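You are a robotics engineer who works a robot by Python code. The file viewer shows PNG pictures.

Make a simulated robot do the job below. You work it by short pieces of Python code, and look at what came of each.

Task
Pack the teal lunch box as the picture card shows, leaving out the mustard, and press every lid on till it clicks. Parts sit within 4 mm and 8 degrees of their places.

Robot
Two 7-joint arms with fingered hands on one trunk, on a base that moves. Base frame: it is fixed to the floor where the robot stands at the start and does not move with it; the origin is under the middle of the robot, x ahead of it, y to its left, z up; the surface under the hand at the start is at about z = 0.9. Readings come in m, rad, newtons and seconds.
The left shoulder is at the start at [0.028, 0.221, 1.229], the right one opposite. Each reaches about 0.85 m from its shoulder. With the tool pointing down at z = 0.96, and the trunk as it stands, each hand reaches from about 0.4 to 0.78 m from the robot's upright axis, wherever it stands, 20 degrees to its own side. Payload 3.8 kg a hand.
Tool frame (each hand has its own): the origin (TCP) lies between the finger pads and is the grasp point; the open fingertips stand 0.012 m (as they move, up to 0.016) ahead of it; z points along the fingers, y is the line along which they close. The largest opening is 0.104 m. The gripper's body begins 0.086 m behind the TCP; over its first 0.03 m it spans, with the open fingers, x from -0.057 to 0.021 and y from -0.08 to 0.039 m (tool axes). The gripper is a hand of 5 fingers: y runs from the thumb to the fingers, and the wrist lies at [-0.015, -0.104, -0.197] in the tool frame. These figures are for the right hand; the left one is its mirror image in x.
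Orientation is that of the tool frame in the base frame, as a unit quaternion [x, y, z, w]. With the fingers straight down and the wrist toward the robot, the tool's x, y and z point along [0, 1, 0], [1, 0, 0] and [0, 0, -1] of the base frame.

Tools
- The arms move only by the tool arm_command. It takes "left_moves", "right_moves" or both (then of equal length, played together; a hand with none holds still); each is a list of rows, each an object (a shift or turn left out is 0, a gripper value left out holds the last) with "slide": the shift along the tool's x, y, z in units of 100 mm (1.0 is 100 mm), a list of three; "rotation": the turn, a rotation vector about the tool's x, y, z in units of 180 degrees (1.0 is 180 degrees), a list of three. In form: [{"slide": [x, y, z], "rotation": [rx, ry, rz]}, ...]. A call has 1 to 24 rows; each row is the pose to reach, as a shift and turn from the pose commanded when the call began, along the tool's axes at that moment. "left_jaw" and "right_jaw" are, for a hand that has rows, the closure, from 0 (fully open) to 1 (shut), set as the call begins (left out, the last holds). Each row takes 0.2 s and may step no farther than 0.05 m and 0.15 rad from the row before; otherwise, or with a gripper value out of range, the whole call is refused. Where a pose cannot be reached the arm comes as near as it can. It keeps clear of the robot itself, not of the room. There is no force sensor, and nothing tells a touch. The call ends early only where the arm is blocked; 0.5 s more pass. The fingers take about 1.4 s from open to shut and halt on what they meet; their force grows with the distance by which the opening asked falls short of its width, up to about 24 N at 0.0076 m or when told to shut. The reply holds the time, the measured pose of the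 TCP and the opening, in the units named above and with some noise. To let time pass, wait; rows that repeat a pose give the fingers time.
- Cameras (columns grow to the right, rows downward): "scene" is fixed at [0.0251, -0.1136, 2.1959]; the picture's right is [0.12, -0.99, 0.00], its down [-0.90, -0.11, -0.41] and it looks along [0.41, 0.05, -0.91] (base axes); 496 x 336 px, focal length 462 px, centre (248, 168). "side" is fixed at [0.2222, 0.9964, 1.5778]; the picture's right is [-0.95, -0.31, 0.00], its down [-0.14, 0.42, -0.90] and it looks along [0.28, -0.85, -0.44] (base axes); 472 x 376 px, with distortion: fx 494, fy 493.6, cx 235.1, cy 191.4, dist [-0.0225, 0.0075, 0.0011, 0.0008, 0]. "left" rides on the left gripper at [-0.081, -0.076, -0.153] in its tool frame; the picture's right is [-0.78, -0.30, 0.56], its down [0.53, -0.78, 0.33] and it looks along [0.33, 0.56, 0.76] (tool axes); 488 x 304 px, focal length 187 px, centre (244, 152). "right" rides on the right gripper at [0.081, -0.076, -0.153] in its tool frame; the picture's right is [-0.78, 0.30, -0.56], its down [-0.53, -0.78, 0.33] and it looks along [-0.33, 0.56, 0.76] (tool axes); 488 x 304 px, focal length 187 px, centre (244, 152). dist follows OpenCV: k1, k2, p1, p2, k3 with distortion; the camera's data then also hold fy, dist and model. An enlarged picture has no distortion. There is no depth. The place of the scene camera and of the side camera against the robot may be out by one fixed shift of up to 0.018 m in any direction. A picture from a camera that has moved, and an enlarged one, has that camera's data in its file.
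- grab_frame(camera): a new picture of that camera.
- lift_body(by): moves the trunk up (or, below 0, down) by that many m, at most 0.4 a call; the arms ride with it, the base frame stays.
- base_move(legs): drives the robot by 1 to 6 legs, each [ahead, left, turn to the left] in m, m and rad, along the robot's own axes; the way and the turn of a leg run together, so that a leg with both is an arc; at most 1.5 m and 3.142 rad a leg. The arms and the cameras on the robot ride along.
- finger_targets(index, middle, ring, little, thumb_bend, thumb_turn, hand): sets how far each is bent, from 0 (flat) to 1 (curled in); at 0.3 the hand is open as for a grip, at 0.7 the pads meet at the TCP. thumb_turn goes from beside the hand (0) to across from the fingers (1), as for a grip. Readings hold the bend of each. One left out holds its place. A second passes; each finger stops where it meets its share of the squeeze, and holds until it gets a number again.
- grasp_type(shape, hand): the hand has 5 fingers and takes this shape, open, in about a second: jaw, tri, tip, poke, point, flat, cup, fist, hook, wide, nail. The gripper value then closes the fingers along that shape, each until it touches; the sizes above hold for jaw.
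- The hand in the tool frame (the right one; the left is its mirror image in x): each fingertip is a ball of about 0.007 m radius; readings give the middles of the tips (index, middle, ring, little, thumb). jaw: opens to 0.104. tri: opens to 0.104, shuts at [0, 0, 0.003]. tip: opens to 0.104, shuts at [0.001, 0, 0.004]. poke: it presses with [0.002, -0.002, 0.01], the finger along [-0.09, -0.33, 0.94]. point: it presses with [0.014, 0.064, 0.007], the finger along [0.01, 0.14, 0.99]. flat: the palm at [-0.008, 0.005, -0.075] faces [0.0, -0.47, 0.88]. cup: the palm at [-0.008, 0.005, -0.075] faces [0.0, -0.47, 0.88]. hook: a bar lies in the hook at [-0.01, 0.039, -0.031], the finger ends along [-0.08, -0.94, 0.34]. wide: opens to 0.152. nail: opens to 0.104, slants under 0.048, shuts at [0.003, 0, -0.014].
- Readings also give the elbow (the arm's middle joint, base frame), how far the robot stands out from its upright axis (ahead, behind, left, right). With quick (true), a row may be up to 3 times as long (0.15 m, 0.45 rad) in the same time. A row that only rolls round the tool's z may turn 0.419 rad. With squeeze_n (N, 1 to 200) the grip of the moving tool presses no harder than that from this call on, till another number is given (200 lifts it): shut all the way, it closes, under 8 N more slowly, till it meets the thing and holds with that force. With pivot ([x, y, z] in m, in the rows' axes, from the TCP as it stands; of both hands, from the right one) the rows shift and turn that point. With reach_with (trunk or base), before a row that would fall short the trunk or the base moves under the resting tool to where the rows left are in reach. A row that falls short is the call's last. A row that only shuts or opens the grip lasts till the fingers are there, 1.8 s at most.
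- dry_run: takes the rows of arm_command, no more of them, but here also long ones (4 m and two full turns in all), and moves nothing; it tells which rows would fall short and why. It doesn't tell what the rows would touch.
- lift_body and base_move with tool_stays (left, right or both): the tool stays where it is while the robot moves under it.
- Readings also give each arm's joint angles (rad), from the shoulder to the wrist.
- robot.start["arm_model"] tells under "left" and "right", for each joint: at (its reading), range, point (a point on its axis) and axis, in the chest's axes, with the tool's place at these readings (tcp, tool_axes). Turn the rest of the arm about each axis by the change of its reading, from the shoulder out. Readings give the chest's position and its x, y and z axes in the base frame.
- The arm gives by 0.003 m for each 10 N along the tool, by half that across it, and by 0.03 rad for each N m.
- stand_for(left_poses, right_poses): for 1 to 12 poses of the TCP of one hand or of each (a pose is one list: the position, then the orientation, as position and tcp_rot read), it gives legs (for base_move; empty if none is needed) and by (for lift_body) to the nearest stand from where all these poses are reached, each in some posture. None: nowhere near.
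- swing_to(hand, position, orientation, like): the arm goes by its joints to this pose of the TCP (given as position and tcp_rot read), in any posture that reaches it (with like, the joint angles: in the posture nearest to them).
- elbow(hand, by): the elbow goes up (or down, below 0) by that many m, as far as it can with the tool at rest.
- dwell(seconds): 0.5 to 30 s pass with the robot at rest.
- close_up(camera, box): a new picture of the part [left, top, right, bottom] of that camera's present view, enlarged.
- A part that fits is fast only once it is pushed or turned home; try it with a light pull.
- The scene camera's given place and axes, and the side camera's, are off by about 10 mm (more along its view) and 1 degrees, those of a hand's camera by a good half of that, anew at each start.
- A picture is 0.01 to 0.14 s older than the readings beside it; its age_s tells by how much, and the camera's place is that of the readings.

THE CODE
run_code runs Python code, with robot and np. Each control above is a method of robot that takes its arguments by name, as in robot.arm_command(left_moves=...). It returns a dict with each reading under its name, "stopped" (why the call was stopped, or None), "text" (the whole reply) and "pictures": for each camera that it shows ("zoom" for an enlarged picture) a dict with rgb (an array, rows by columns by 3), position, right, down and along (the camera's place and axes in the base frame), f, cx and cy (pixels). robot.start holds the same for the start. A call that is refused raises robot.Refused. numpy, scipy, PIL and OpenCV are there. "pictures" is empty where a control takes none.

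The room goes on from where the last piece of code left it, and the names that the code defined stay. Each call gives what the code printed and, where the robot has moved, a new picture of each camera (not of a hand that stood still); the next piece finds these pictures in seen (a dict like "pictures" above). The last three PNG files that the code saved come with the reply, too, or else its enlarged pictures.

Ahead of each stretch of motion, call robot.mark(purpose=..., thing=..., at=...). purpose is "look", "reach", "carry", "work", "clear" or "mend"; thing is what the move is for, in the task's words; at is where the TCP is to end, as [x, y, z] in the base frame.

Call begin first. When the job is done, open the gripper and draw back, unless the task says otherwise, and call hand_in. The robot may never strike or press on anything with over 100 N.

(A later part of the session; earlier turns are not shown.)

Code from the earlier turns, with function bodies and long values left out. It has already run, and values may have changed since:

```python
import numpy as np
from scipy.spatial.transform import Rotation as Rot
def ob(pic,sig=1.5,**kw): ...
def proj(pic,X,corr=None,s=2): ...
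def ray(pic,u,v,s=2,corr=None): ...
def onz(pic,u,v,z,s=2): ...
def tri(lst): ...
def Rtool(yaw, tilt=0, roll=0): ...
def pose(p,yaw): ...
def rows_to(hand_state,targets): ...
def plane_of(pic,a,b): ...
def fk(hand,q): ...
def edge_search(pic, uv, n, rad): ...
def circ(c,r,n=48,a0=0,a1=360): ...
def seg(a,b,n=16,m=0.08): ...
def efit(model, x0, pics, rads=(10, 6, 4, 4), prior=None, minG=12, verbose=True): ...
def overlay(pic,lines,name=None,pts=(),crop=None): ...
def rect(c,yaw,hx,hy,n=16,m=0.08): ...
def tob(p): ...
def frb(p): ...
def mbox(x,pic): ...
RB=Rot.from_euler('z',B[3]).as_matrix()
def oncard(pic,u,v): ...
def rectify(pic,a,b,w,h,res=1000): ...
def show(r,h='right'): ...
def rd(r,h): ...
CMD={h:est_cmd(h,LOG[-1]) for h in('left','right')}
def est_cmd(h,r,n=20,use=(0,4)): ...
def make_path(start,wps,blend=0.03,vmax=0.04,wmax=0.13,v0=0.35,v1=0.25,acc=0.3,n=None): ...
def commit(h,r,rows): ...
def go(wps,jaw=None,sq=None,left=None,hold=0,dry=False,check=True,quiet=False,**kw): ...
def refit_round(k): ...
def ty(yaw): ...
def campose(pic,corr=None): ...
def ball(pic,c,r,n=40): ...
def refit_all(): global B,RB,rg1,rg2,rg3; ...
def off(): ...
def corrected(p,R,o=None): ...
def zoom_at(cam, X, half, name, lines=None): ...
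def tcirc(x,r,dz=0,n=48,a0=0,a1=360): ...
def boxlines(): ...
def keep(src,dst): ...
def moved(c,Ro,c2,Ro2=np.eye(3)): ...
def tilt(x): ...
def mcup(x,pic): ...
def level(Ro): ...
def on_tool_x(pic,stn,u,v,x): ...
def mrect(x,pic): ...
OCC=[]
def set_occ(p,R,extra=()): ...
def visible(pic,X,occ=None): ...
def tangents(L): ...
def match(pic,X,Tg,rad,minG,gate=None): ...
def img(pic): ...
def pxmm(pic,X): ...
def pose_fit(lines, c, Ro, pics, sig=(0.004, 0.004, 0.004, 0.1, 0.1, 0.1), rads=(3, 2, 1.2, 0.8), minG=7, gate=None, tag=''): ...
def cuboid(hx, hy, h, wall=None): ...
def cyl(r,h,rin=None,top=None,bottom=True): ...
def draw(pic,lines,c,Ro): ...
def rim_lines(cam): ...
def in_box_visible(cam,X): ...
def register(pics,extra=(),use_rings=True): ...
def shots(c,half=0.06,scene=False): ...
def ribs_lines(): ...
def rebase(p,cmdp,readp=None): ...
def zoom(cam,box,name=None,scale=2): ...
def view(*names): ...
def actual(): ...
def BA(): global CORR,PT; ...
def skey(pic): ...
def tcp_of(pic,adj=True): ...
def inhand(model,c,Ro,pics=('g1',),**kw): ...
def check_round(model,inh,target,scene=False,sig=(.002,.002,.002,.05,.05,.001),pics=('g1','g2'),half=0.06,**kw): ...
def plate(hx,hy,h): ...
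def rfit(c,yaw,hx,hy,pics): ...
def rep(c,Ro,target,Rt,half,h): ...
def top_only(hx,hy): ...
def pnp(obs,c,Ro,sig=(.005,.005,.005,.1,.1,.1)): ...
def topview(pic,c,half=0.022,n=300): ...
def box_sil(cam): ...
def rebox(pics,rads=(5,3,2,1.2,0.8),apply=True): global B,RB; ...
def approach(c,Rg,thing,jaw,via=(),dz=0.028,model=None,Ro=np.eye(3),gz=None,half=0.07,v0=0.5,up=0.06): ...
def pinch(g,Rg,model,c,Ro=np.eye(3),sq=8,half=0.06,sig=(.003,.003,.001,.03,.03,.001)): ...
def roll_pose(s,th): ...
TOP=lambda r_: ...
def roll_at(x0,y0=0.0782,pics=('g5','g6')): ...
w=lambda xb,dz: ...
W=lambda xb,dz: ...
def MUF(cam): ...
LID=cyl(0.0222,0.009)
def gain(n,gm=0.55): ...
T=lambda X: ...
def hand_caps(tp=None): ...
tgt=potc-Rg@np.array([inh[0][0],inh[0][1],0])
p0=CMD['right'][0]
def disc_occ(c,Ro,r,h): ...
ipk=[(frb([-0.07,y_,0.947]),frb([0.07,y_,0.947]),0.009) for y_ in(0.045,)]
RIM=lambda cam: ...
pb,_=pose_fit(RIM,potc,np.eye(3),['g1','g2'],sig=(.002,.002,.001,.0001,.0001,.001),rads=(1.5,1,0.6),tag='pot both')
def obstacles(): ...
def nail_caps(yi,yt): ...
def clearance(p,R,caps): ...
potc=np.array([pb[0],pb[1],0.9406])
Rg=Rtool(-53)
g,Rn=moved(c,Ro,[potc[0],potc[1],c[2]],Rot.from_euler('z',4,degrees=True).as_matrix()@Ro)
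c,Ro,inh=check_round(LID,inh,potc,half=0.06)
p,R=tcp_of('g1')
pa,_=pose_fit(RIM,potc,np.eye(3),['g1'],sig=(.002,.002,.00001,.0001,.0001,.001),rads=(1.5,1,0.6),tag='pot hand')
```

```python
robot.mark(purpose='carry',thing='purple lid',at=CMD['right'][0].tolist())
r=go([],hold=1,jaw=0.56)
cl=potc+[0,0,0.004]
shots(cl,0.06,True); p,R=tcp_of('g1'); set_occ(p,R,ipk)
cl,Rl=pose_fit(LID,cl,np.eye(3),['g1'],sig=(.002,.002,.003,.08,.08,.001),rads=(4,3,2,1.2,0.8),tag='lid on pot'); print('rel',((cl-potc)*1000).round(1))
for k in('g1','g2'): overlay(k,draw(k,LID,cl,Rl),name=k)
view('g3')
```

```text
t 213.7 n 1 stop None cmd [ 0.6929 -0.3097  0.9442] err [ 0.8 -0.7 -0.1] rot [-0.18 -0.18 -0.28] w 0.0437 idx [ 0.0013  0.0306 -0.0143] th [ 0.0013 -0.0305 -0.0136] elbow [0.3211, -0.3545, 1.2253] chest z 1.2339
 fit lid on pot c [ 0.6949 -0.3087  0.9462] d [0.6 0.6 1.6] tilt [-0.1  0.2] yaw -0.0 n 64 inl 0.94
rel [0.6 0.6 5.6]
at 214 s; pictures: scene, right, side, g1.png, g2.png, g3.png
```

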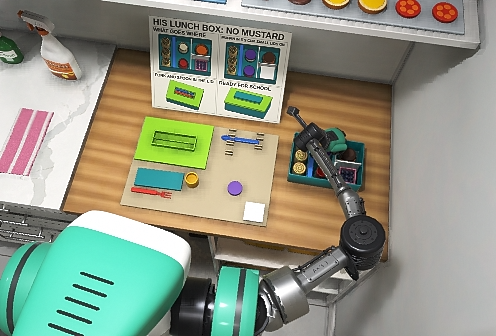

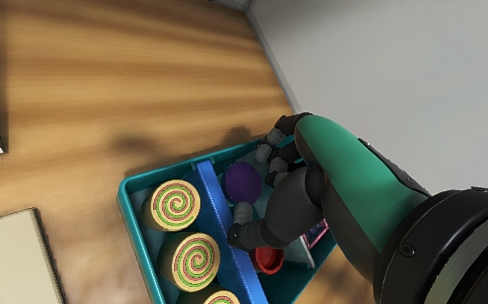

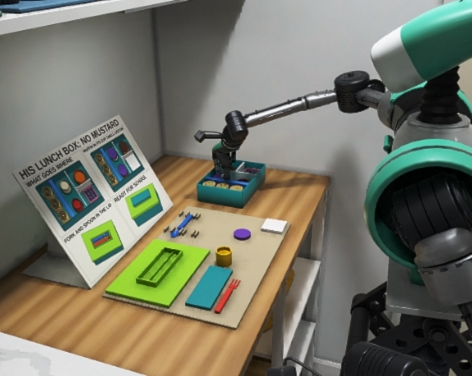

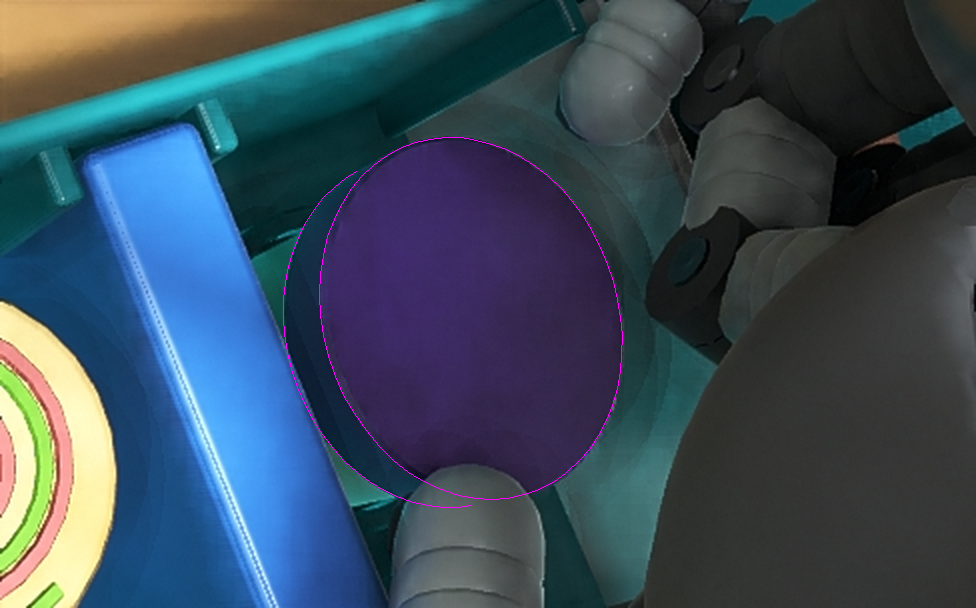

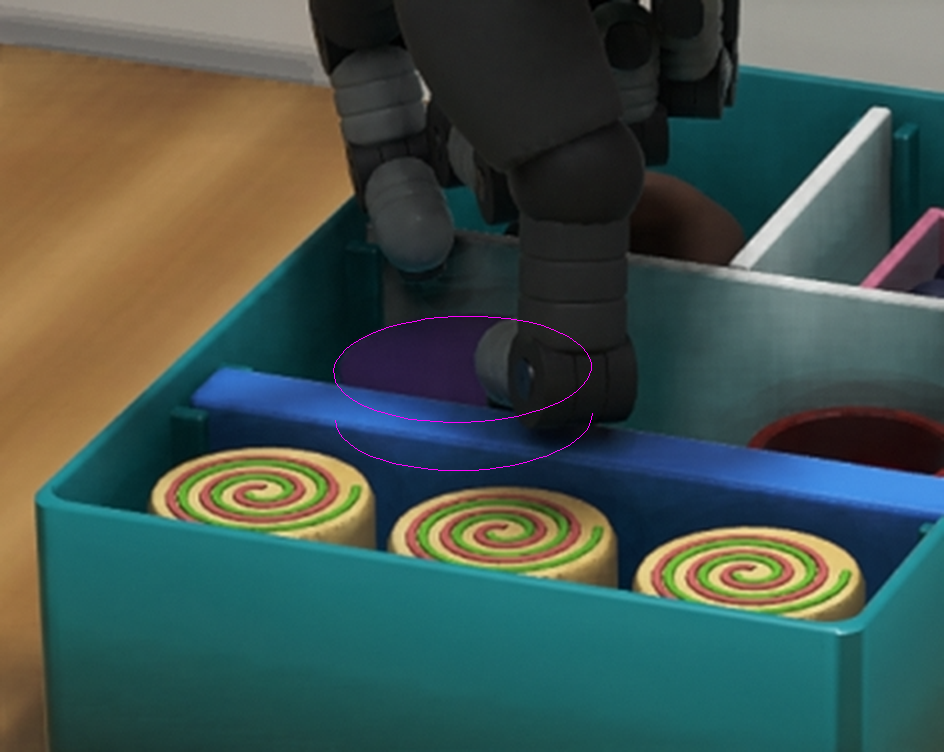

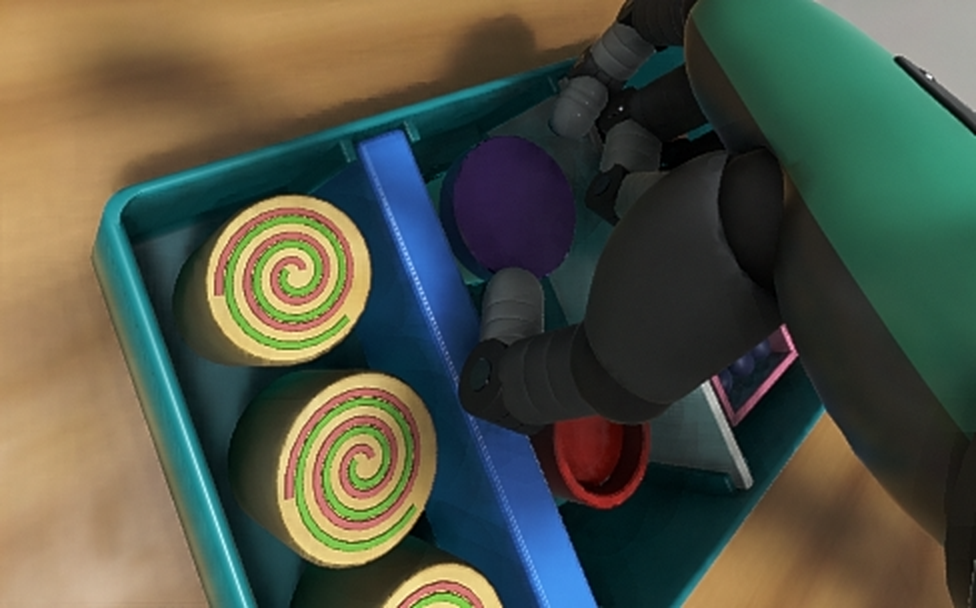

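```python
L1=(cl.copy(),potc.copy())
kp=frb([-0.0347,0.007,0.9406]); tb=frb([-0.0376,-0.0676,0.9427])
def lowest(cen,yaw,half,tilt=0,opn=0.004,marg=0.0):
    Rq=Rtool(yaw,tilt)
    for z in np.arange(0.975,0.935,-0.0005):   # z of the lid's top centre
        p=np.array([cen[0],cen[1],z])-Rq@np.array([0.0015,0,-0.017])
        m=min(min(v[0] for v in clearance(p,Rq,nail_caps(half+0.0048+o,-half-0.0058-o)).values()) for o in(0,opn))
        if m<marg: return round(z+0.0005,4)
for yaw in(-92,-70,-60,-55,-50,-45,-35,-20,0,30,45,55): print(yaw,lowest(kp,yaw,0.0222,opn=0.003),lowest(potc,yaw,0.0222,opn=0.003))
```

```text
-92 0.965 0.965
-70 0.9645 0.964
-60 0.963 0.9625
-55 0.962 0.9615
-50 0.961 0.961
-45 0.9625 0.962
-35 0.9645 0.9645
-20 0.9665 0.9665
0 0.967 0.967
30 0.9645 0.964
45 0.962 0.9615
55 0.964 0.9635
at 214 s; pictures: none, as the robot has not moved
```

```python
l2=np.array([0.5460,-0.0482,0.9192]); Rg=Rtool(-50)
g=np.array([l2[0],l2[1],0.9015])-Rg@np.array([0.001,-0.0004,0])
robot.mark(purpose='reach',thing='second purple lid',at=g.tolist())
p0,R0=CMD['right']
r=go([(p0+[0,0,0.033],R0),(np.array([0.60,-0.14,0.977]),Rg),(g+[0,0,0.055],Rg),(g+[0,0,0.016],Rg)],blend=0.028,v0=0.3,v1=0.4)
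p,R=actual(); set_occ(p,R); zoom_at('right',l2,0.05,'g1')
c,Ro=pose_fit(LID,l2,np.eye(3),['g1'],sig=(.003,.003,.0005,.003,.003,.001),tag='lid2')
assert np.linalg.norm((c-l2)[:2])<0.002
cm_=(c+l2)/2; g=np.array([cm_[0],cm_[1],0.9015])-Rg@np.array([0.001,-0.0004,0])
r=go([(g,Rg)],vmax=0.012,v0=0.6,v1=0.25,jaw=0.52)
r=go([],hold=1,jaw=1.0,sq=5)
robot.mark(purpose='carry',thing='second purple lid',at=[kp[0],kp[1],0.944])
r=go([(g+[0,0,0.028],Rg)],vmax=0.008,v0=0.6,v1=1.0)
p,R=actual(); c=p+R@np.array([0.001,0,-0.0168]); zoom_at('side',c,0.055,'g2'); zoom_at('right',c,0.06,'g1')
c,Ro,inh=inhand(LID,c,np.eye(3),('g1','g2'),sig=(.003,.003,.003,.1,.1,.001),rads=(4,3,2,1.2,0.8)); print(inh[0])
for k in('g1','g2'): overlay(k,draw(k,LID,c,Ro),name=k)
zoom('scene',[285,125,375,190],'g6'); OCC[:]=[]
kp2,_=pose_fit(RIM,kp,np.eye(3),['g6'],sig=(.003,.003,.00001,.0001,.0001,.001),tag='ketchup'); 
l1s,_=pose_fit(TOP(0.0222),L1[0],np.eye(3),['g6'],sig=(.003,.003,.00001,.0001,.0001,.001),tag='lid1 scene'); view('g6')
```

```text
t 216.7 n 12 stop None cmd [ 0.5455 -0.0491  0.9175] err [0.2 0.8 1.6] rot [-0.07 -0.15 -0.12] w 0.0442 idx [ 0.0013  0.0306 -0.0143] th [ 0.0013 -0.0305 -0.0136] elbow [0.3863, -0.2878, 1.2108] chest z 1.2344
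 fit lid2 c [ 0.5461 -0.0485  0.9184] d [ 0.1 -0.3 -0.8] tilt [-0.  0.] yaw -0.0 n 66 inl 1.00
t 217.4 n 3 stop None cmd [ 0.5455 -0.0493  0.9015] err [1.2 0.1 0.6] rot [-0.03 -0.25 -0.12] w 0.0494 idx [ 0.0011  0.0325 -0.0128] th [ 0.0013 -0.0328 -0.013 ] elbow [0.3878, -0.2839, 1.1978] chest z 1.235
t 218.2 n 1 stop None cmd [ 0.5455 -0.0493  0.9015] err [0.5 0.6 0.6] rot [-0.14 -0.29 -0.12] w 0.0419 idx [ 0.0009  0.0279 -0.0143] th [ 0.0006 -0.0293 -0.0146] elbow [0.3878, -0.2839, 1.1978] chest z 1.2349
t 219.6 n 5 stop None cmd [ 0.5455 -0.0493  0.9295] err [ 0.9  0.  -1.9] rot [-0.14 -0.29 -0.12] w 0.041 idx [ 0.0005  0.0261 -0.0145] th [ 0.0013 -0.0273 -0.0152] elbow [0.3892, -0.2868, 1.2115] chest z 1.2355
 fit  c [ 0.5466 -0.0483  0.9467] d [-0.1  0.3  1.1] tilt [-0.4  0.7] yaw -0.0 n 87 inl 0.98
[ 0.0011 -0.0003 -0.0179]
 fit ketchup c [ 0.6231 -0.3057  0.9406] d [ 0. -0. -0.] tilt [0. 0.] yaw -0.0 n 89 inl 0.99
 fit lid1 scene c [ 0.6939 -0.3096  0.9462] d [-1.  -0.9 -0. ] tilt [0. 0.] yaw 0.0 n 58 inl 1.00
at 220 s; pictures: scene, right, side, g1.png, g2.png, g6.png
```

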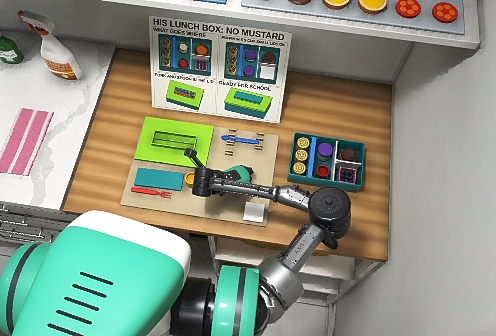

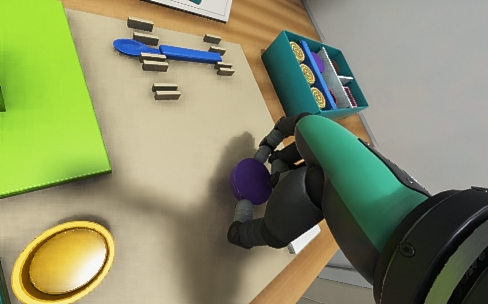

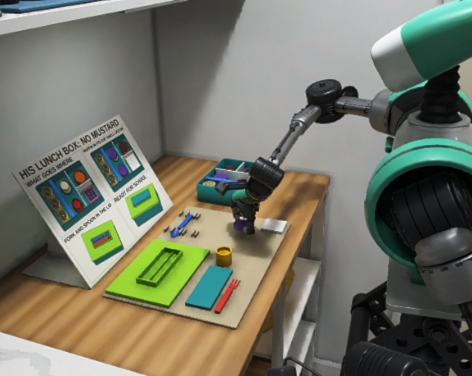

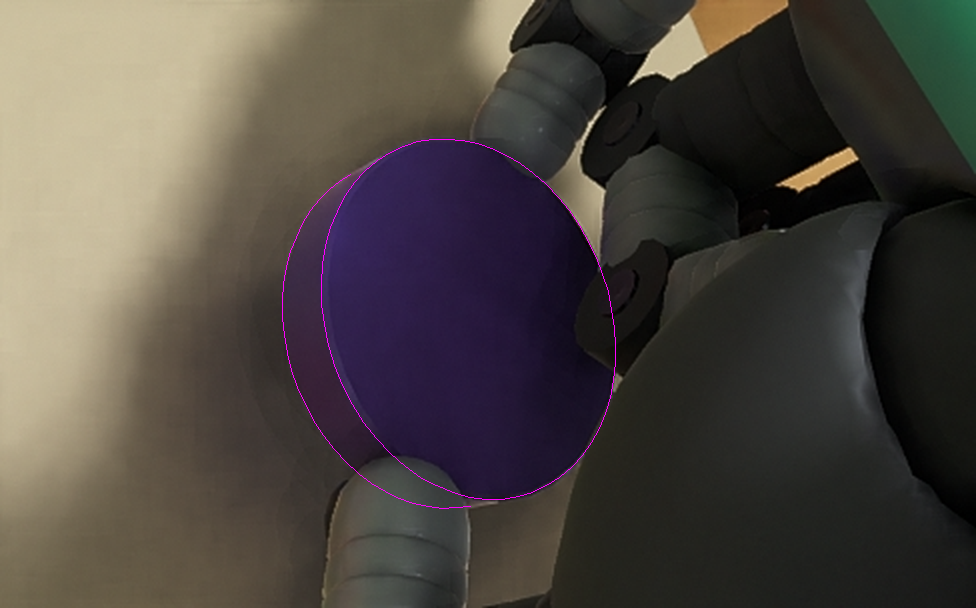

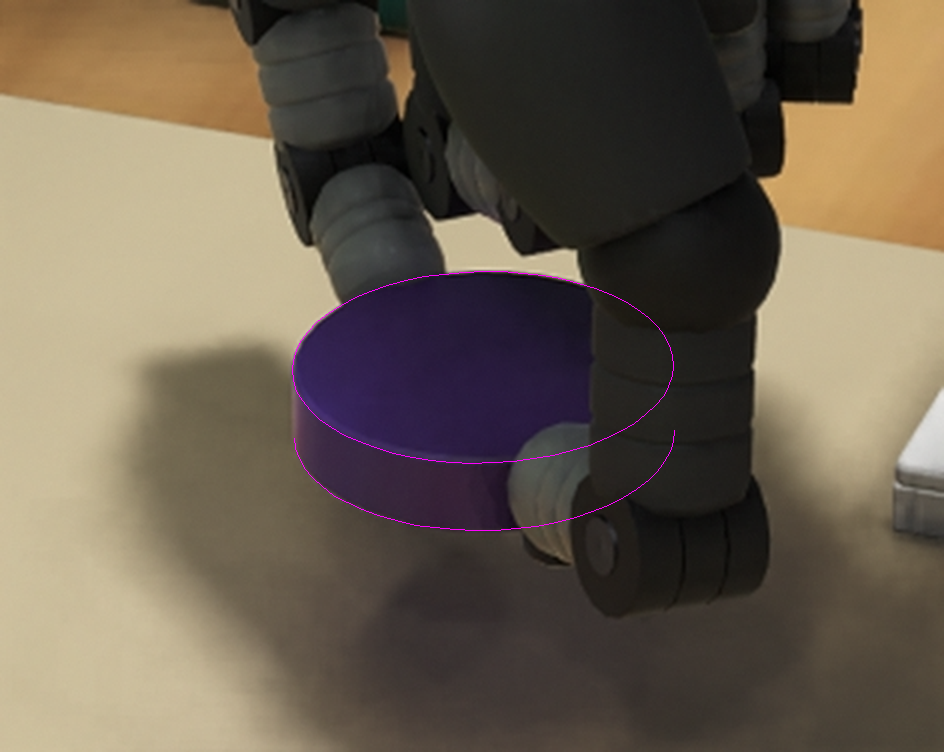

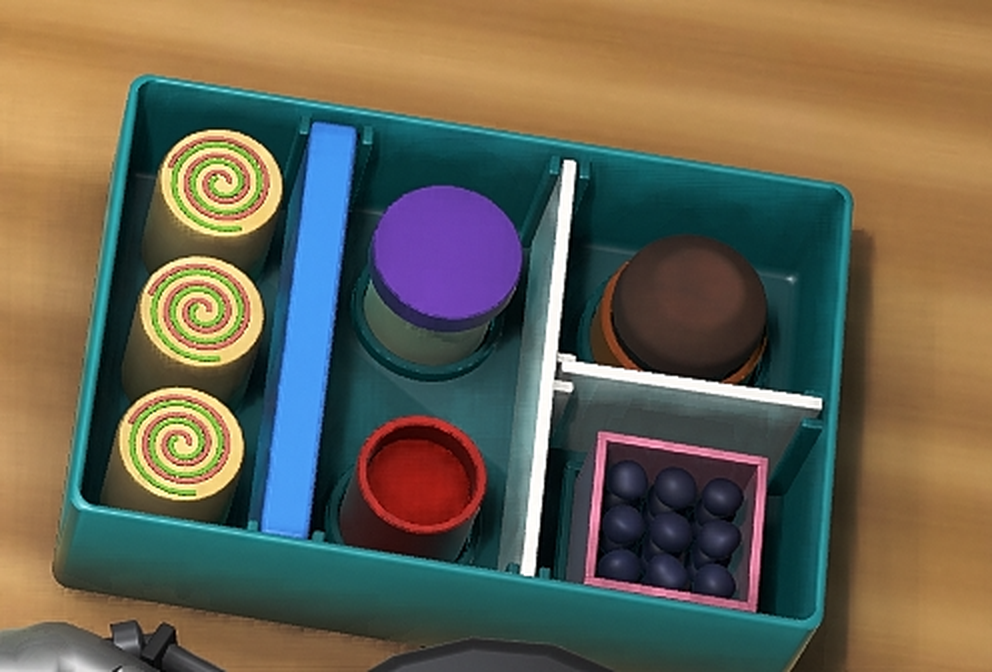

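```python
L1s=l1s.copy(); kpc=kp2+[0.0004,0.0002,0]
Rg=Rtool(-50); tgt=kpc-Rg@np.array([0.0013,-0.0002,0])
robot.mark(purpose='carry',thing='second purple lid',at=[tgt[0],tgt[1],0.944])
p0=CMD['right'][0]
r=go([(p0+[0.005,-0.02,0.035],Rg),(np.array([0.575,-0.14,0.98]),Rg),(np.array([tgt[0],tgt[1],0.98]),Rg),(np.array([tgt[0],tgt[1],0.951]),Rg)],blend=0.025,v0=0.3,vmax=0.035,acc=0.25)
c,Ro,inh=check_round(LID,inh,kpc,half=0.06)
p,R=tcp_of('g1'); set_occ(p,R,disc_occ(c,Ro,0.0222,0.009)+ipk)
pa,_=pose_fit(RIM,kpc,np.eye(3),['g1'],sig=(.002,.002,.00001,.0001,.0001,.001),rads=(1.5,1,0.6),tag='pot hand')
pb,_=pose_fit(RIM,kpc,np.eye(3),['g1','g2'],sig=(.002,.002,.001,.0001,.0001,.001),rads=(1.5,1,0.6),tag='pot both')
print('lid - pot',((c-pb)*1000).round(1),((c-pa)*1000).round(1))
for k in('g1','g2'): overlay(k,draw(k,LID,c,Ro)+[circ(pb,0.0189,60)],name=k)
```

```text
t 222.4 n 12 stop None cmd [ 0.6226 -0.3065  0.951 ] err [ 1.2  0.8 -1.1] rot [-0.14 -0.29 -0.12] w 0.0411 idx [ 0.0005  0.0261 -0.0145] th [ 0.0013 -0.0273 -0.0152] elbow [0.2656, -0.3892, 1.2253] chest z 1.234
 fit  c [ 0.6243 -0.306   0.9672] d [ 0.3 -0.7 -1.2] tilt [-0.6 -0. ] yaw 0.1 n 94 inl 0.99
to target mm [ 0.8 -0.5 26.6] in hand [ 0.0009  0.0005 -0.0167]
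 fit pot hand c [ 0.6231 -0.3064  0.9406] d [-0.4 -0.9  0. ] tilt [0. 0.] yaw 0.0 n 30 inl 1.00
 fit pot both c [ 0.6231 -0.3065  0.9404] d [-0.3 -1.  -0.2] tilt [0. 0.] yaw -0.0 n 53 inl 1.00
lid - pot [ 1.1  0.5 26.7] [ 1.1  0.4 26.6]
at 222 s; pictures: scene, right, side, g1.png, g2.png
```

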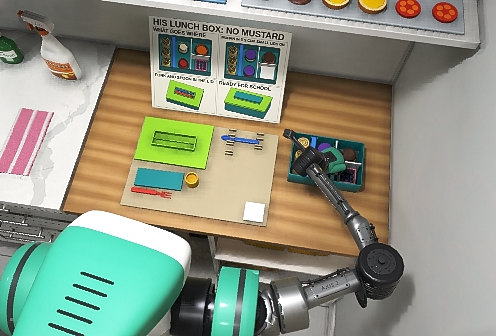

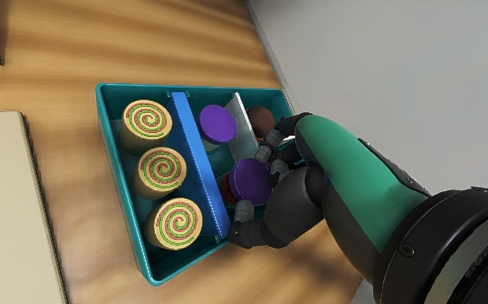

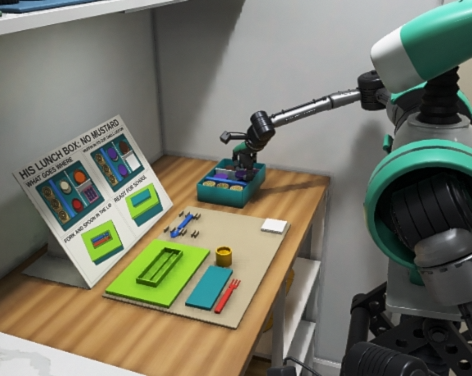

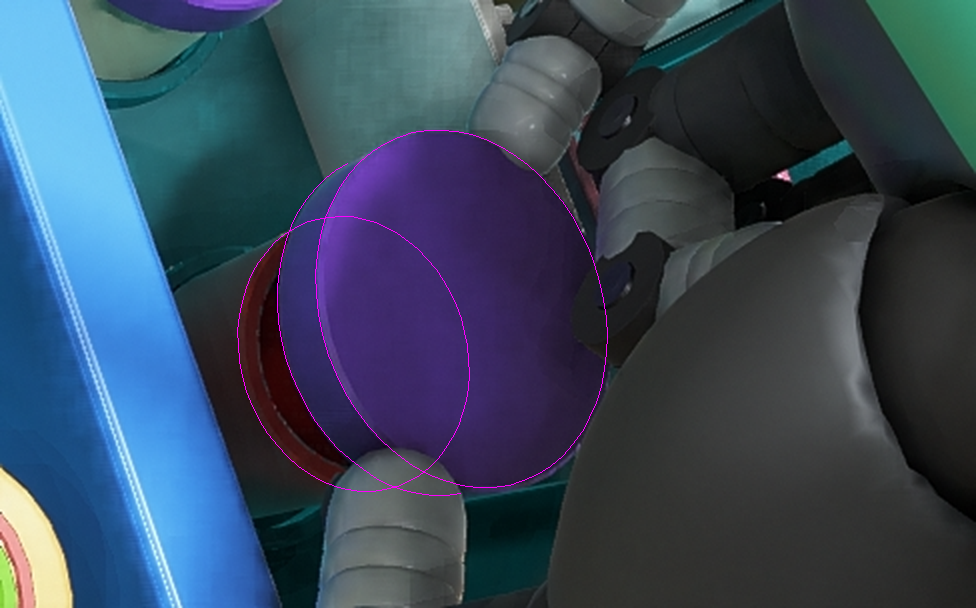

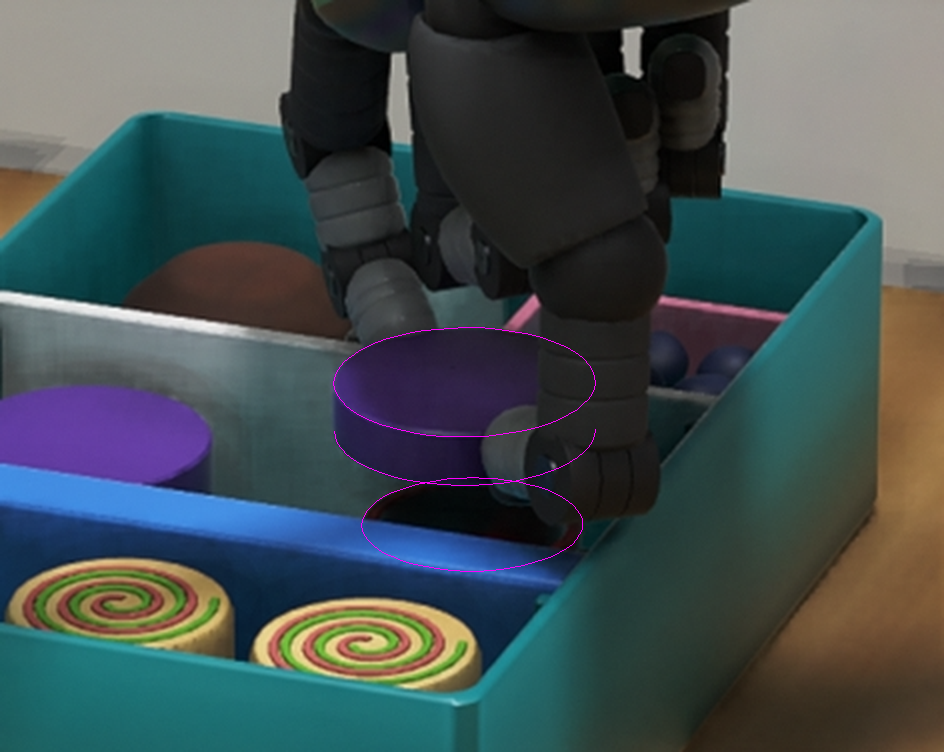

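```python
kpc=np.array([pb[0],pb[1],0.9406])
g,Rn=moved(c,Ro,[kpc[0],kpc[1],0.961],Ro)
r=go([(g,Rn)],vmax=0.008)
c,Ro,inh=check_round(LID,inh,kpc,half=0.06)
p,R=tcp_of('g1'); set_occ(p,R,disc_occ(c,Ro,0.0222,0.009)+ipk)
pa,_=pose_fit(RIM,kpc,np.eye(3),['g1'],sig=(.002,.002,.00001,.0001,.0001,.001),rads=(1.5,1,0.6),tag='pot hand')
e=(c-(pa+kpc)/2)[:2]; print('off',e*1000)
if np.linalg.norm(e)<0.001:
    r=go([],hold=1,jaw=0.56)
    cl=kpc+[0,0,0.0056]
    shots(cl,0.06,True); p,R=tcp_of('g1'); set_occ(p,R,ipk)
    cl,Rl=pose_fit(LID,cl,np.eye(3),['g1','g2'],sig=(.002,.002,.003,.08,.08,.001),rads=(4,3,2,1.2,0.8),tag='lid on pot'); print('rel',((cl-kpc)*1000).round(1))
    for k in('g1','g2'): overlay(k,draw(k,LID,cl,Rl),name=k)
    view('g3')
```

```text
t 223.2 n 3 stop None cmd [ 0.6215 -0.307   0.9448] err [0.5 0.3 2. ] rot [-0.03 -0.25 -0.12] w 0.0411 idx [ 0.0005  0.0261 -0.0145] th [ 0.0013 -0.0273 -0.0152] elbow [0.2626, -0.3923, 1.2249] chest z 1.2341
 fit  c [ 0.6229 -0.306   0.9634] d [-0.1  0.9  1.4] tilt [-0.6  0.3] yaw -0.0 n 97 inl 0.96
to target mm [-0.3  0.6 22.8] in hand [ 0.0014 -0.0002 -0.0181]
 fit pot hand c [ 0.6228 -0.3058  0.9406] d [-0.4  0.8  0. ] tilt [ 0. -0.] yaw -0.0 n 29 inl 1.00
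off [-0.0766  0.1598]
t 224.3 n 1 stop None cmd [ 0.6215 -0.307   0.9448] err [ 0.9 -0.1  1.6] rot [ 0.19 -0.18 -0.23] w 0.0448 idx [ 0.0007  0.0303 -0.0137] th [ 0.0003 -0.0299 -0.0153] elbow [0.2626, -0.3923, 1.2249] chest z 1.234
 fit lid on pot c [ 0.6222 -0.3043  0.9468] d [-1.   2.2  0.6] tilt [0.2 0.7] yaw 0.0 n 76 inl 0.95
rel [-1.   2.2  6.2]
at 224 s; pictures: scene, right, side, g1.png, g2.png, g3.png
```

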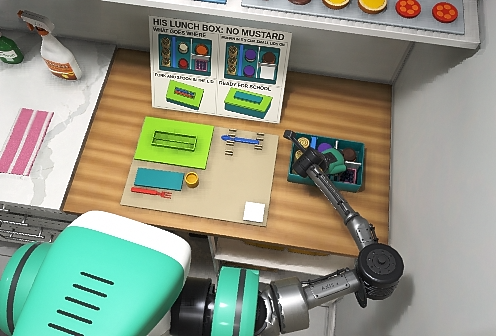

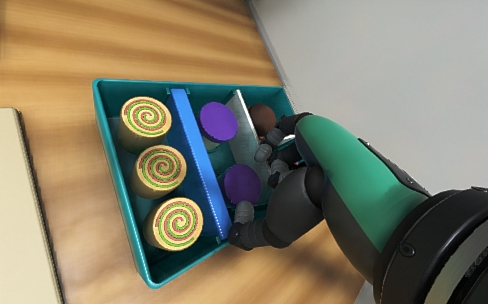

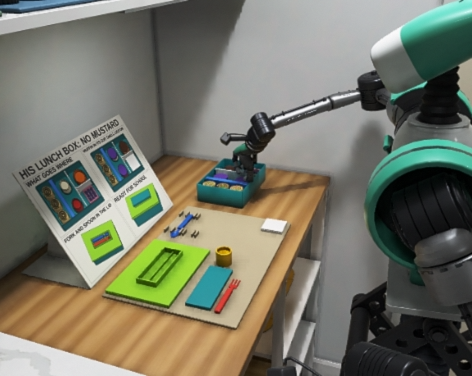

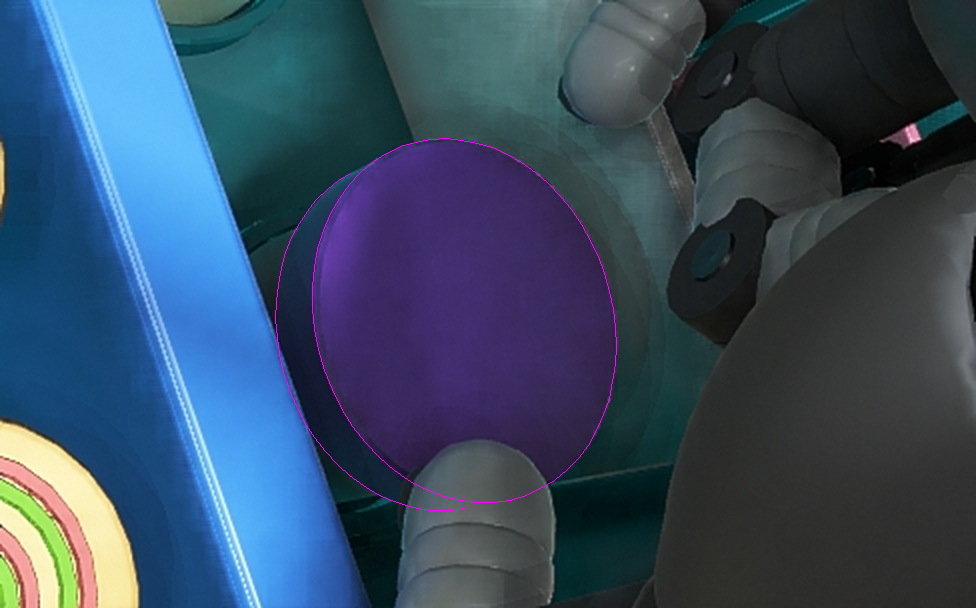

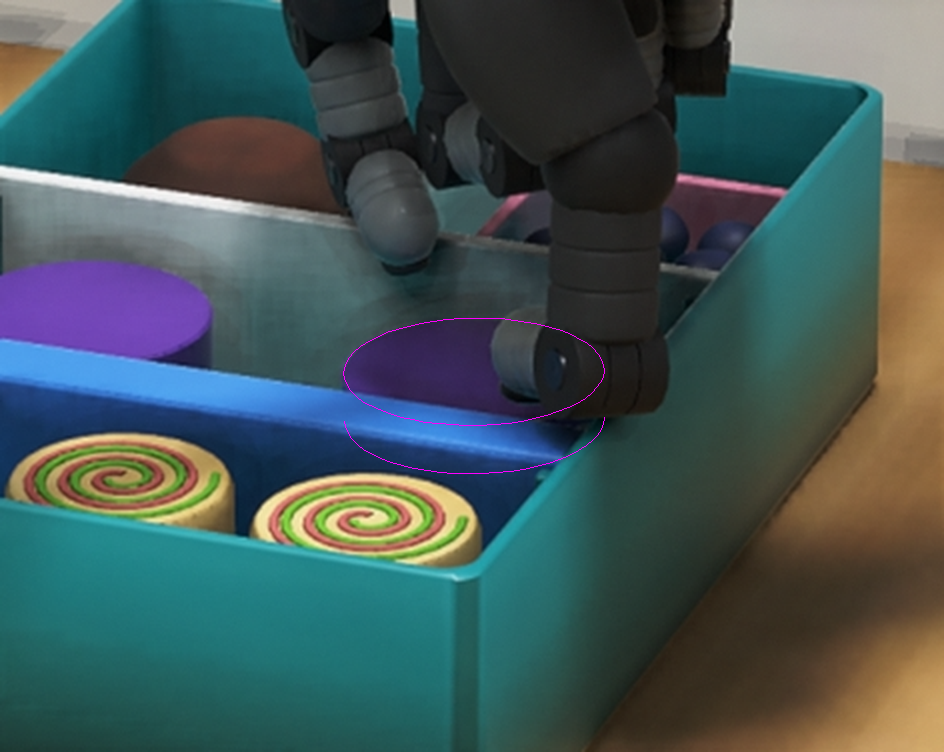

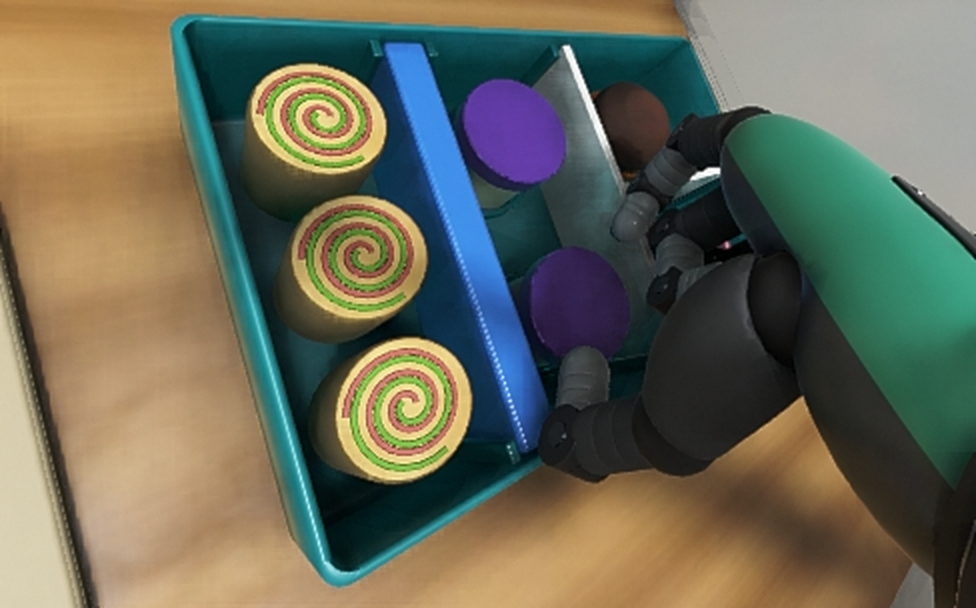

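```python
L2=(cl.copy(),kpc.copy()); OCC[:]=[]
WL=cuboid(0.0283,0.0283,0.0086)
Rz=lambda d: Rot.from_euler('z',d,degrees=True).as_matrix()
wl0=np.array([0.4772,-0.1135,0.9188])
zoom_at('side',wl0,0.08,'g2'); zoom_at('scene',wl0,0.12,'g4')
cw,Rw=pose_fit(WL,wl0,Rz(-2.4),['g2','g4'],sig=(.004,.004,.0005,.002,.002,.1),tag='white lid')
yw=np.degrees(np.arctan2(Rw[1,0],Rw[0,0])); Rg=Rtool(yw-90)
g=np.array([cw[0],cw[1],0.903])-Rg@np.array([0.001,-0.0004,0])
robot.mark(purpose='reach',thing='white lid',at=g.tolist())
p0,R0=CMD['right']
r=go([(p0+[0,0,0.03],R0),(np.array([0.54,-0.2,0.972]),Rtool(-75)),(g+[0,0,0.045],Rg),(g+[0,0,0.02],Rg)],blend=0.025,v0=0.3,v1=0.4)
p,R=actual(); set_occ(p,R); zoom_at('right',cw,0.07,'g1')
c,Ro=pose_fit(WL,cw,Rw,['g1'],sig=(.003,.003,.0005,.003,.003,.05),tag='white lid hand')
overlay('g1',draw('g1',WL,c,Ro),name='g1'); overlay('g4',draw('g4',WL,cw,Rw),name='g4')
zoom('scene',[285,125,375,190],'g6'); OCC[:]=[]
l2s,_=pose_fit(TOP(0.0222),[L2[0][0],L2[0][1],0.9462],np.eye(3),['g6'],sig=(.003,.003,.00001,.0001,.0001,.001),tag='lid2 scene'); print(((l2s-kp2)*1000).round(1)); view('g6')
```

```text
fit white lid c [ 0.4772 -0.1133  0.9184] d [ 0.   0.2 -0.4] tilt [-0.7  0. ] yaw -2.5 n 223 inl 1.00
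t 226.8 n 10 stop None cmd [ 0.4762 -0.1137  0.923 ] err [-0.3 -0.7  1. ] rot [-0.12 -0.34  0.13] w 0.0444 idx [ 0.0007  0.0303 -0.0137] th [ 0.0009 -0.0302 -0.014 ] elbow [0.3733, -0.3059, 1.2377] chest z 1.2334
 fit white lid hand c [ 0.4776 -0.113   0.9186] d [0.4 0.3 0.2] tilt [-0.7  0.1] yaw -2.4 n 74 inl 0.97
 fit lid2 scene c [ 0.6224 -0.3051  0.9462] d [ 0.3 -0.8 -0. ] tilt [0. 0.] yaw -0.0 n 60 inl 0.93
[-0.7  0.6  5.6]
at 227 s; pictures: scene, right, side, g1.png, g4.png, g6.png
```

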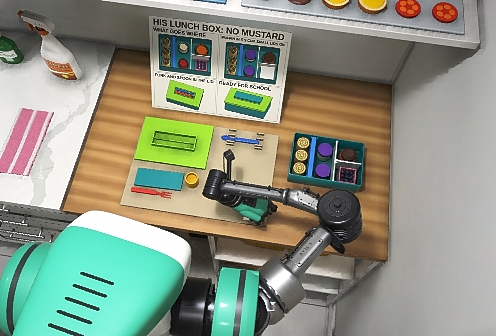

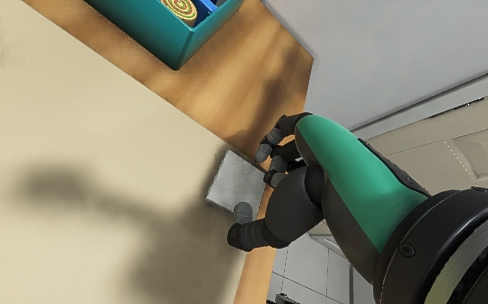

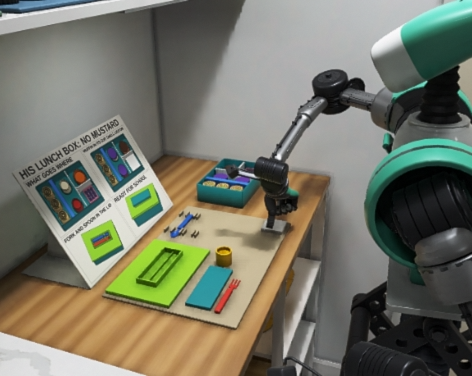

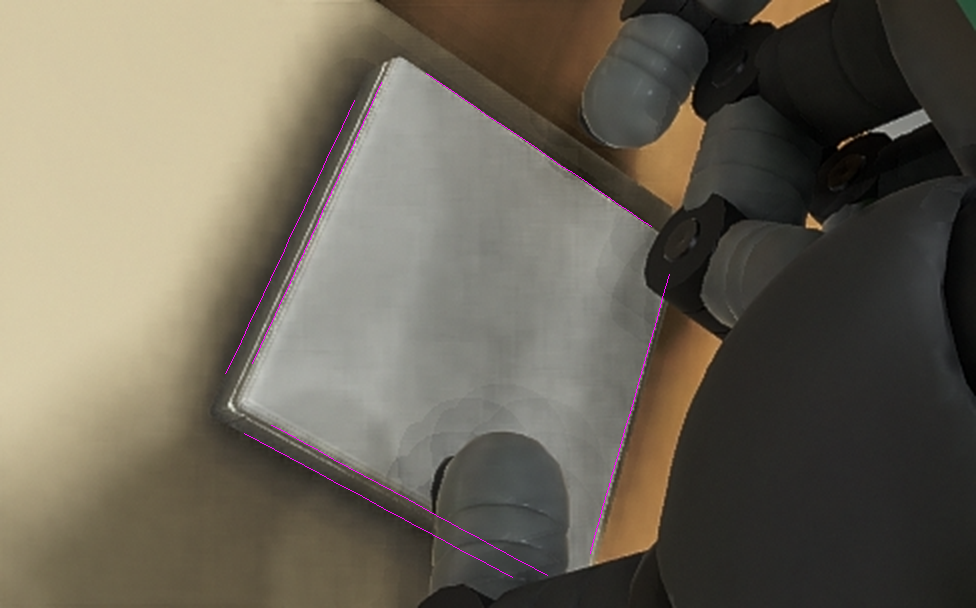

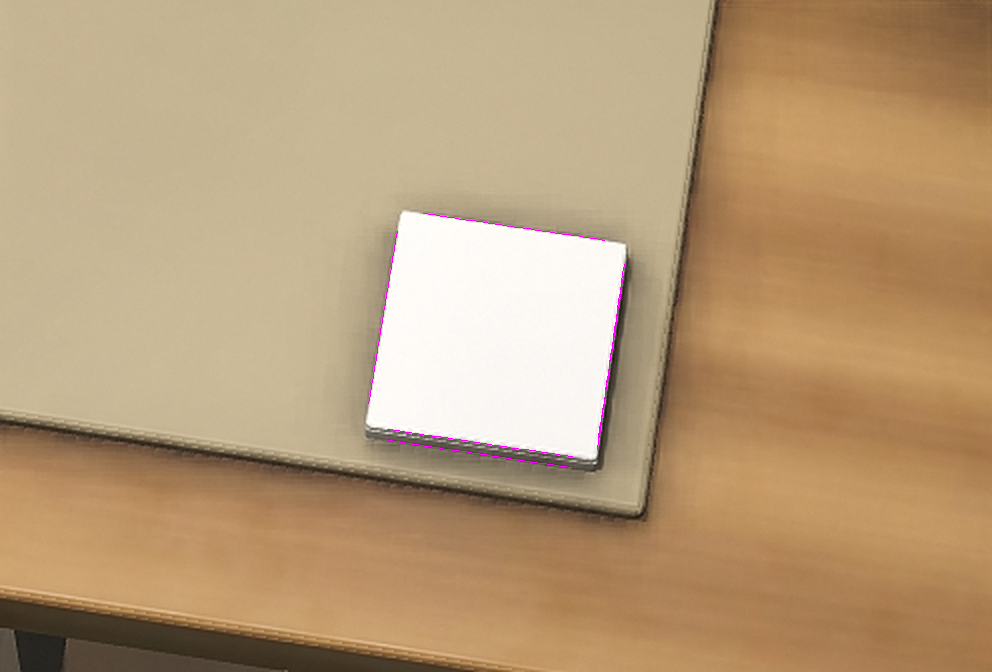

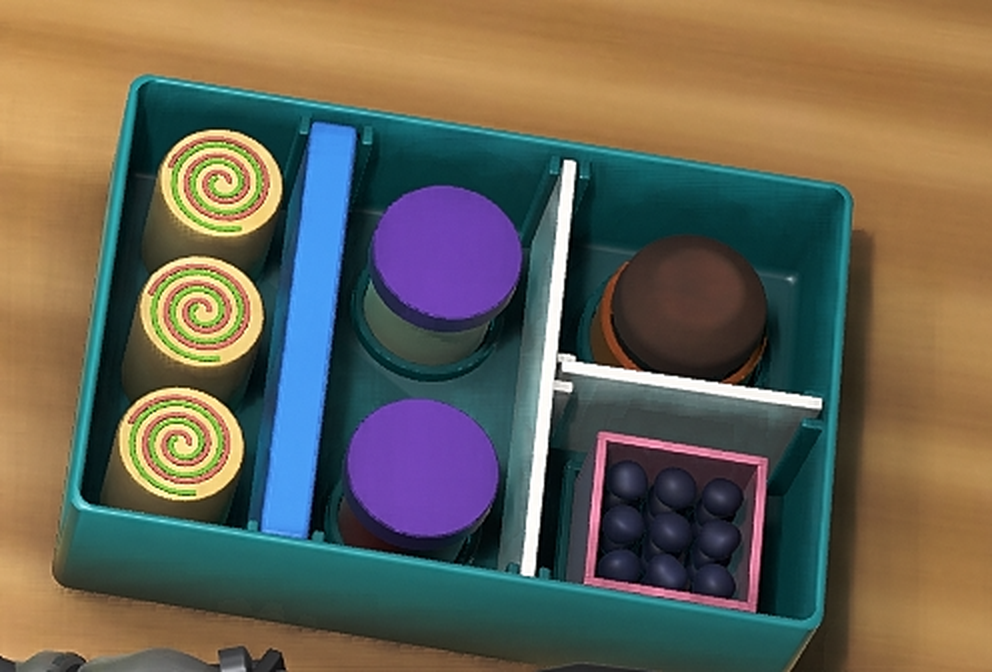

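```python
L2s=l2s.copy(); OCC[:]=[]
TR=lambda cam: rect([0,0,0],0,0.0249,0.0249,n=20,m=0.1)
tbs,Rtb=pose_fit(TR,tb,RB,['g6'],sig=(.003,.003,.00001,.0001,.0001,.1),rads=(2,1.2,0.7),tag='tub scene'); print(tob(tbs))
zoom('scene',[332,158,362,180],'g7'); overlay('g7',draw('g7',TR,tbs,Rtb),name='g7')
cwm=(c+cw)/2; g=np.array([cwm[0],cwm[1],0.903])-Rg@np.array([0.001,0.0002,0])
r=go([(g+[0,0,0.0155],Rg)],vmax=0.005,jaw=0.43,hold=1)
print(r['right_fingertips'],r['right_bend'])
```

```text
fit tub scene c [ 0.6158 -0.3798  0.9427] d [ 0.   0.3 -0. ] tilt [0. 0.] yaw -3.4 n 80 inl 1.00
[-0.0376 -0.0673  0.9427]
t 227.9 n 4 stop None cmd [ 0.4764 -0.1129  0.9185] err [-1.1 -1.7 -0.8] rot [-0.12 -0.34  0.13] w 0.059 idx [-0.0003  0.0365 -0.0064] th [-0.0006 -0.037  -0.0059] elbow [0.374, -0.3059, 1.2296] chest z 1.2333
[[-0.0003, 0.0365, -0.0064], [-0.009, -0.0041, -0.0469], [-0.025, -0.0071, -0.0556], [-0.0362, -0.0077, -0.062], [-0.0006, -0.037, -0.0059]] [0.51, 0.93, 0.95, 0.96, 0.38, 1.0]
at 228 s; pictures: scene, right, side, g7.png
```

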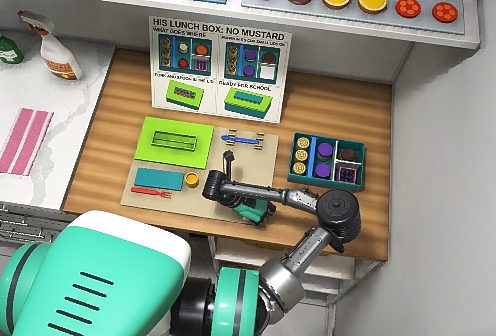

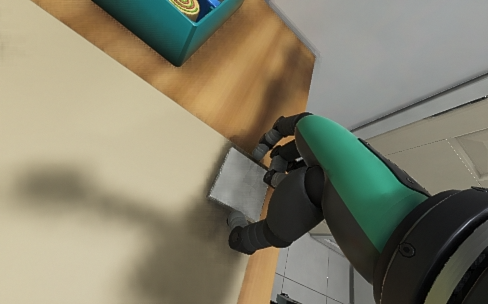

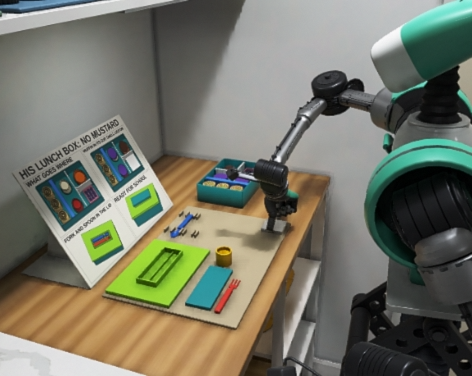

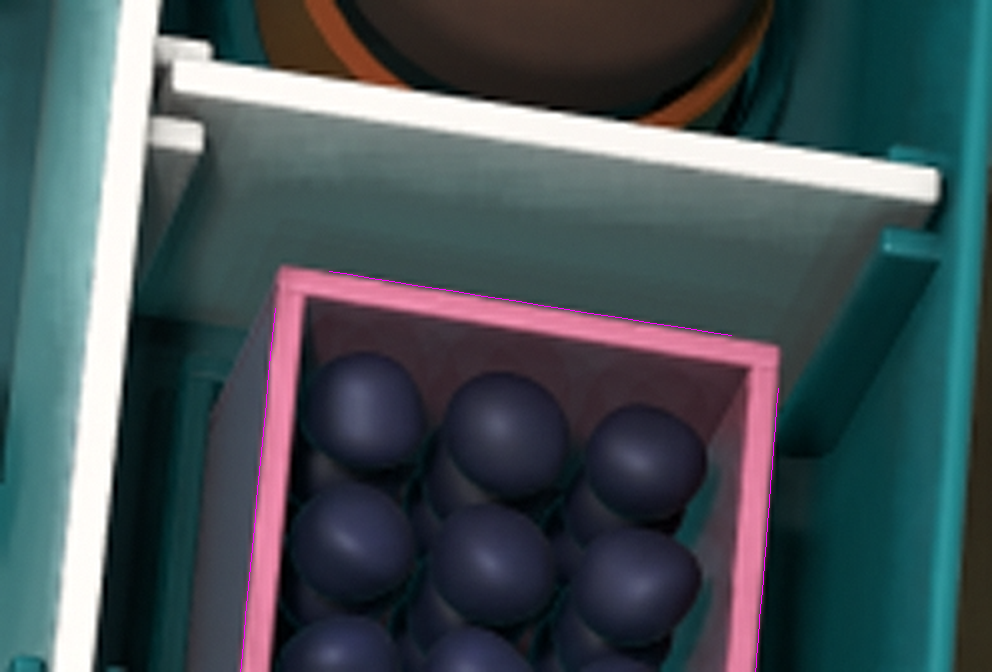

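```python
p,R=actual(); set_occ(p,R); zoom_at('right',cw,0.07,'g1')
c,Ro=pose_fit(WL,cwm,Rw,['g1'],sig=(.003,.003,.0003,.003,.003,.05),tag='white lid hand'); p,R=tcp_of('g1'); e=R.T@(c-p); print('in tool',e)
g=CMD['right'][0]+Rg@np.array([e[0]-0.0005,e[1]+0.0004,0]); g[2]=0.9075
robot.mark(purpose='reach',thing='white lid',at=g.tolist())
r=go([(g,Rg)],vmax=0.008,v0=0.5)
r=go([(g+[0,0,-0.0028],Rg)],vmax=0.01,hold=1,jaw=1.0,sq=5)
robot.mark(purpose='carry',thing='white lid',at=[tbs[0],tbs[1],0.952])
r=go([(g+[0,0,0.024],Rg)],vmax=0.008,v0=0.6,v1=1.0)
p,R=actual(); c=p+R@np.array([0.001,0,-0.0135]); zoom_at('side',c,0.06,'g2'); zoom_at('right',c,0.07,'g1')
c,Ro,inh=inhand(WL,c,Rw,('g1','g2'),sig=(.003,.003,.003,.1,.1,.05),rads=(4,3,2,1.2,0.8)); print(inh[0])
for k in('g1','g2'): overlay(k,draw(k,WL,c,Ro),name=k)
```

```text
fit white lid hand c [ 0.4772 -0.1137  0.9184] d [-0.2 -0.5 -0. ] tilt [-0.7  0.1] yaw -2.3 n 68 inl 0.97
in tool [ 0.0013  0.0004 -0.0005]
t 229.2 n 4 stop None cmd [ 0.4772 -0.1138  0.9075] err [ 1.4 -1.5  3.1] rot [ 0.22 -0.35  0.25] w 0.0586 idx [-0.0003  0.0365 -0.0064] th [-0.001  -0.0374 -0.0067] elbow [0.3771, -0.3045, 1.2279] chest z 1.2333
t 230.4 n 3 stop None cmd [ 0.4772 -0.1138  0.9047] err [ 1.1 -0.7  0.1] rot [-0.12 -0.34  0.13] w 0.0534 idx [ 0.0002  0.0334 -0.0103] th [-0.0002 -0.0334 -0.0109] elbow [0.3758, -0.3009, 1.2248] chest z 1.2333
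t 231.6 n 4 stop None cmd [ 0.4772 -0.1138  0.9315] err [-1.  -0.2 -0.9] rot [-0.01 -0.34  0.25] w 0.0532 idx [ 0.0002  0.0334 -0.0103] th [-0.0002 -0.0334 -0.0109] elbow [0.3691, -0.3057, 1.2344] chest z 1.2333
 fit  c [ 0.4768 -0.1146  0.9433] d [-0.8 -0.6 -1.4] tilt [ 0.8 -0.6] yaw -2.1 n 131 inl 0.91
[ 0.0002  0.0006 -0.0121]
at 232 s; pictures: scene, right, side, g1.png, g2.png
```

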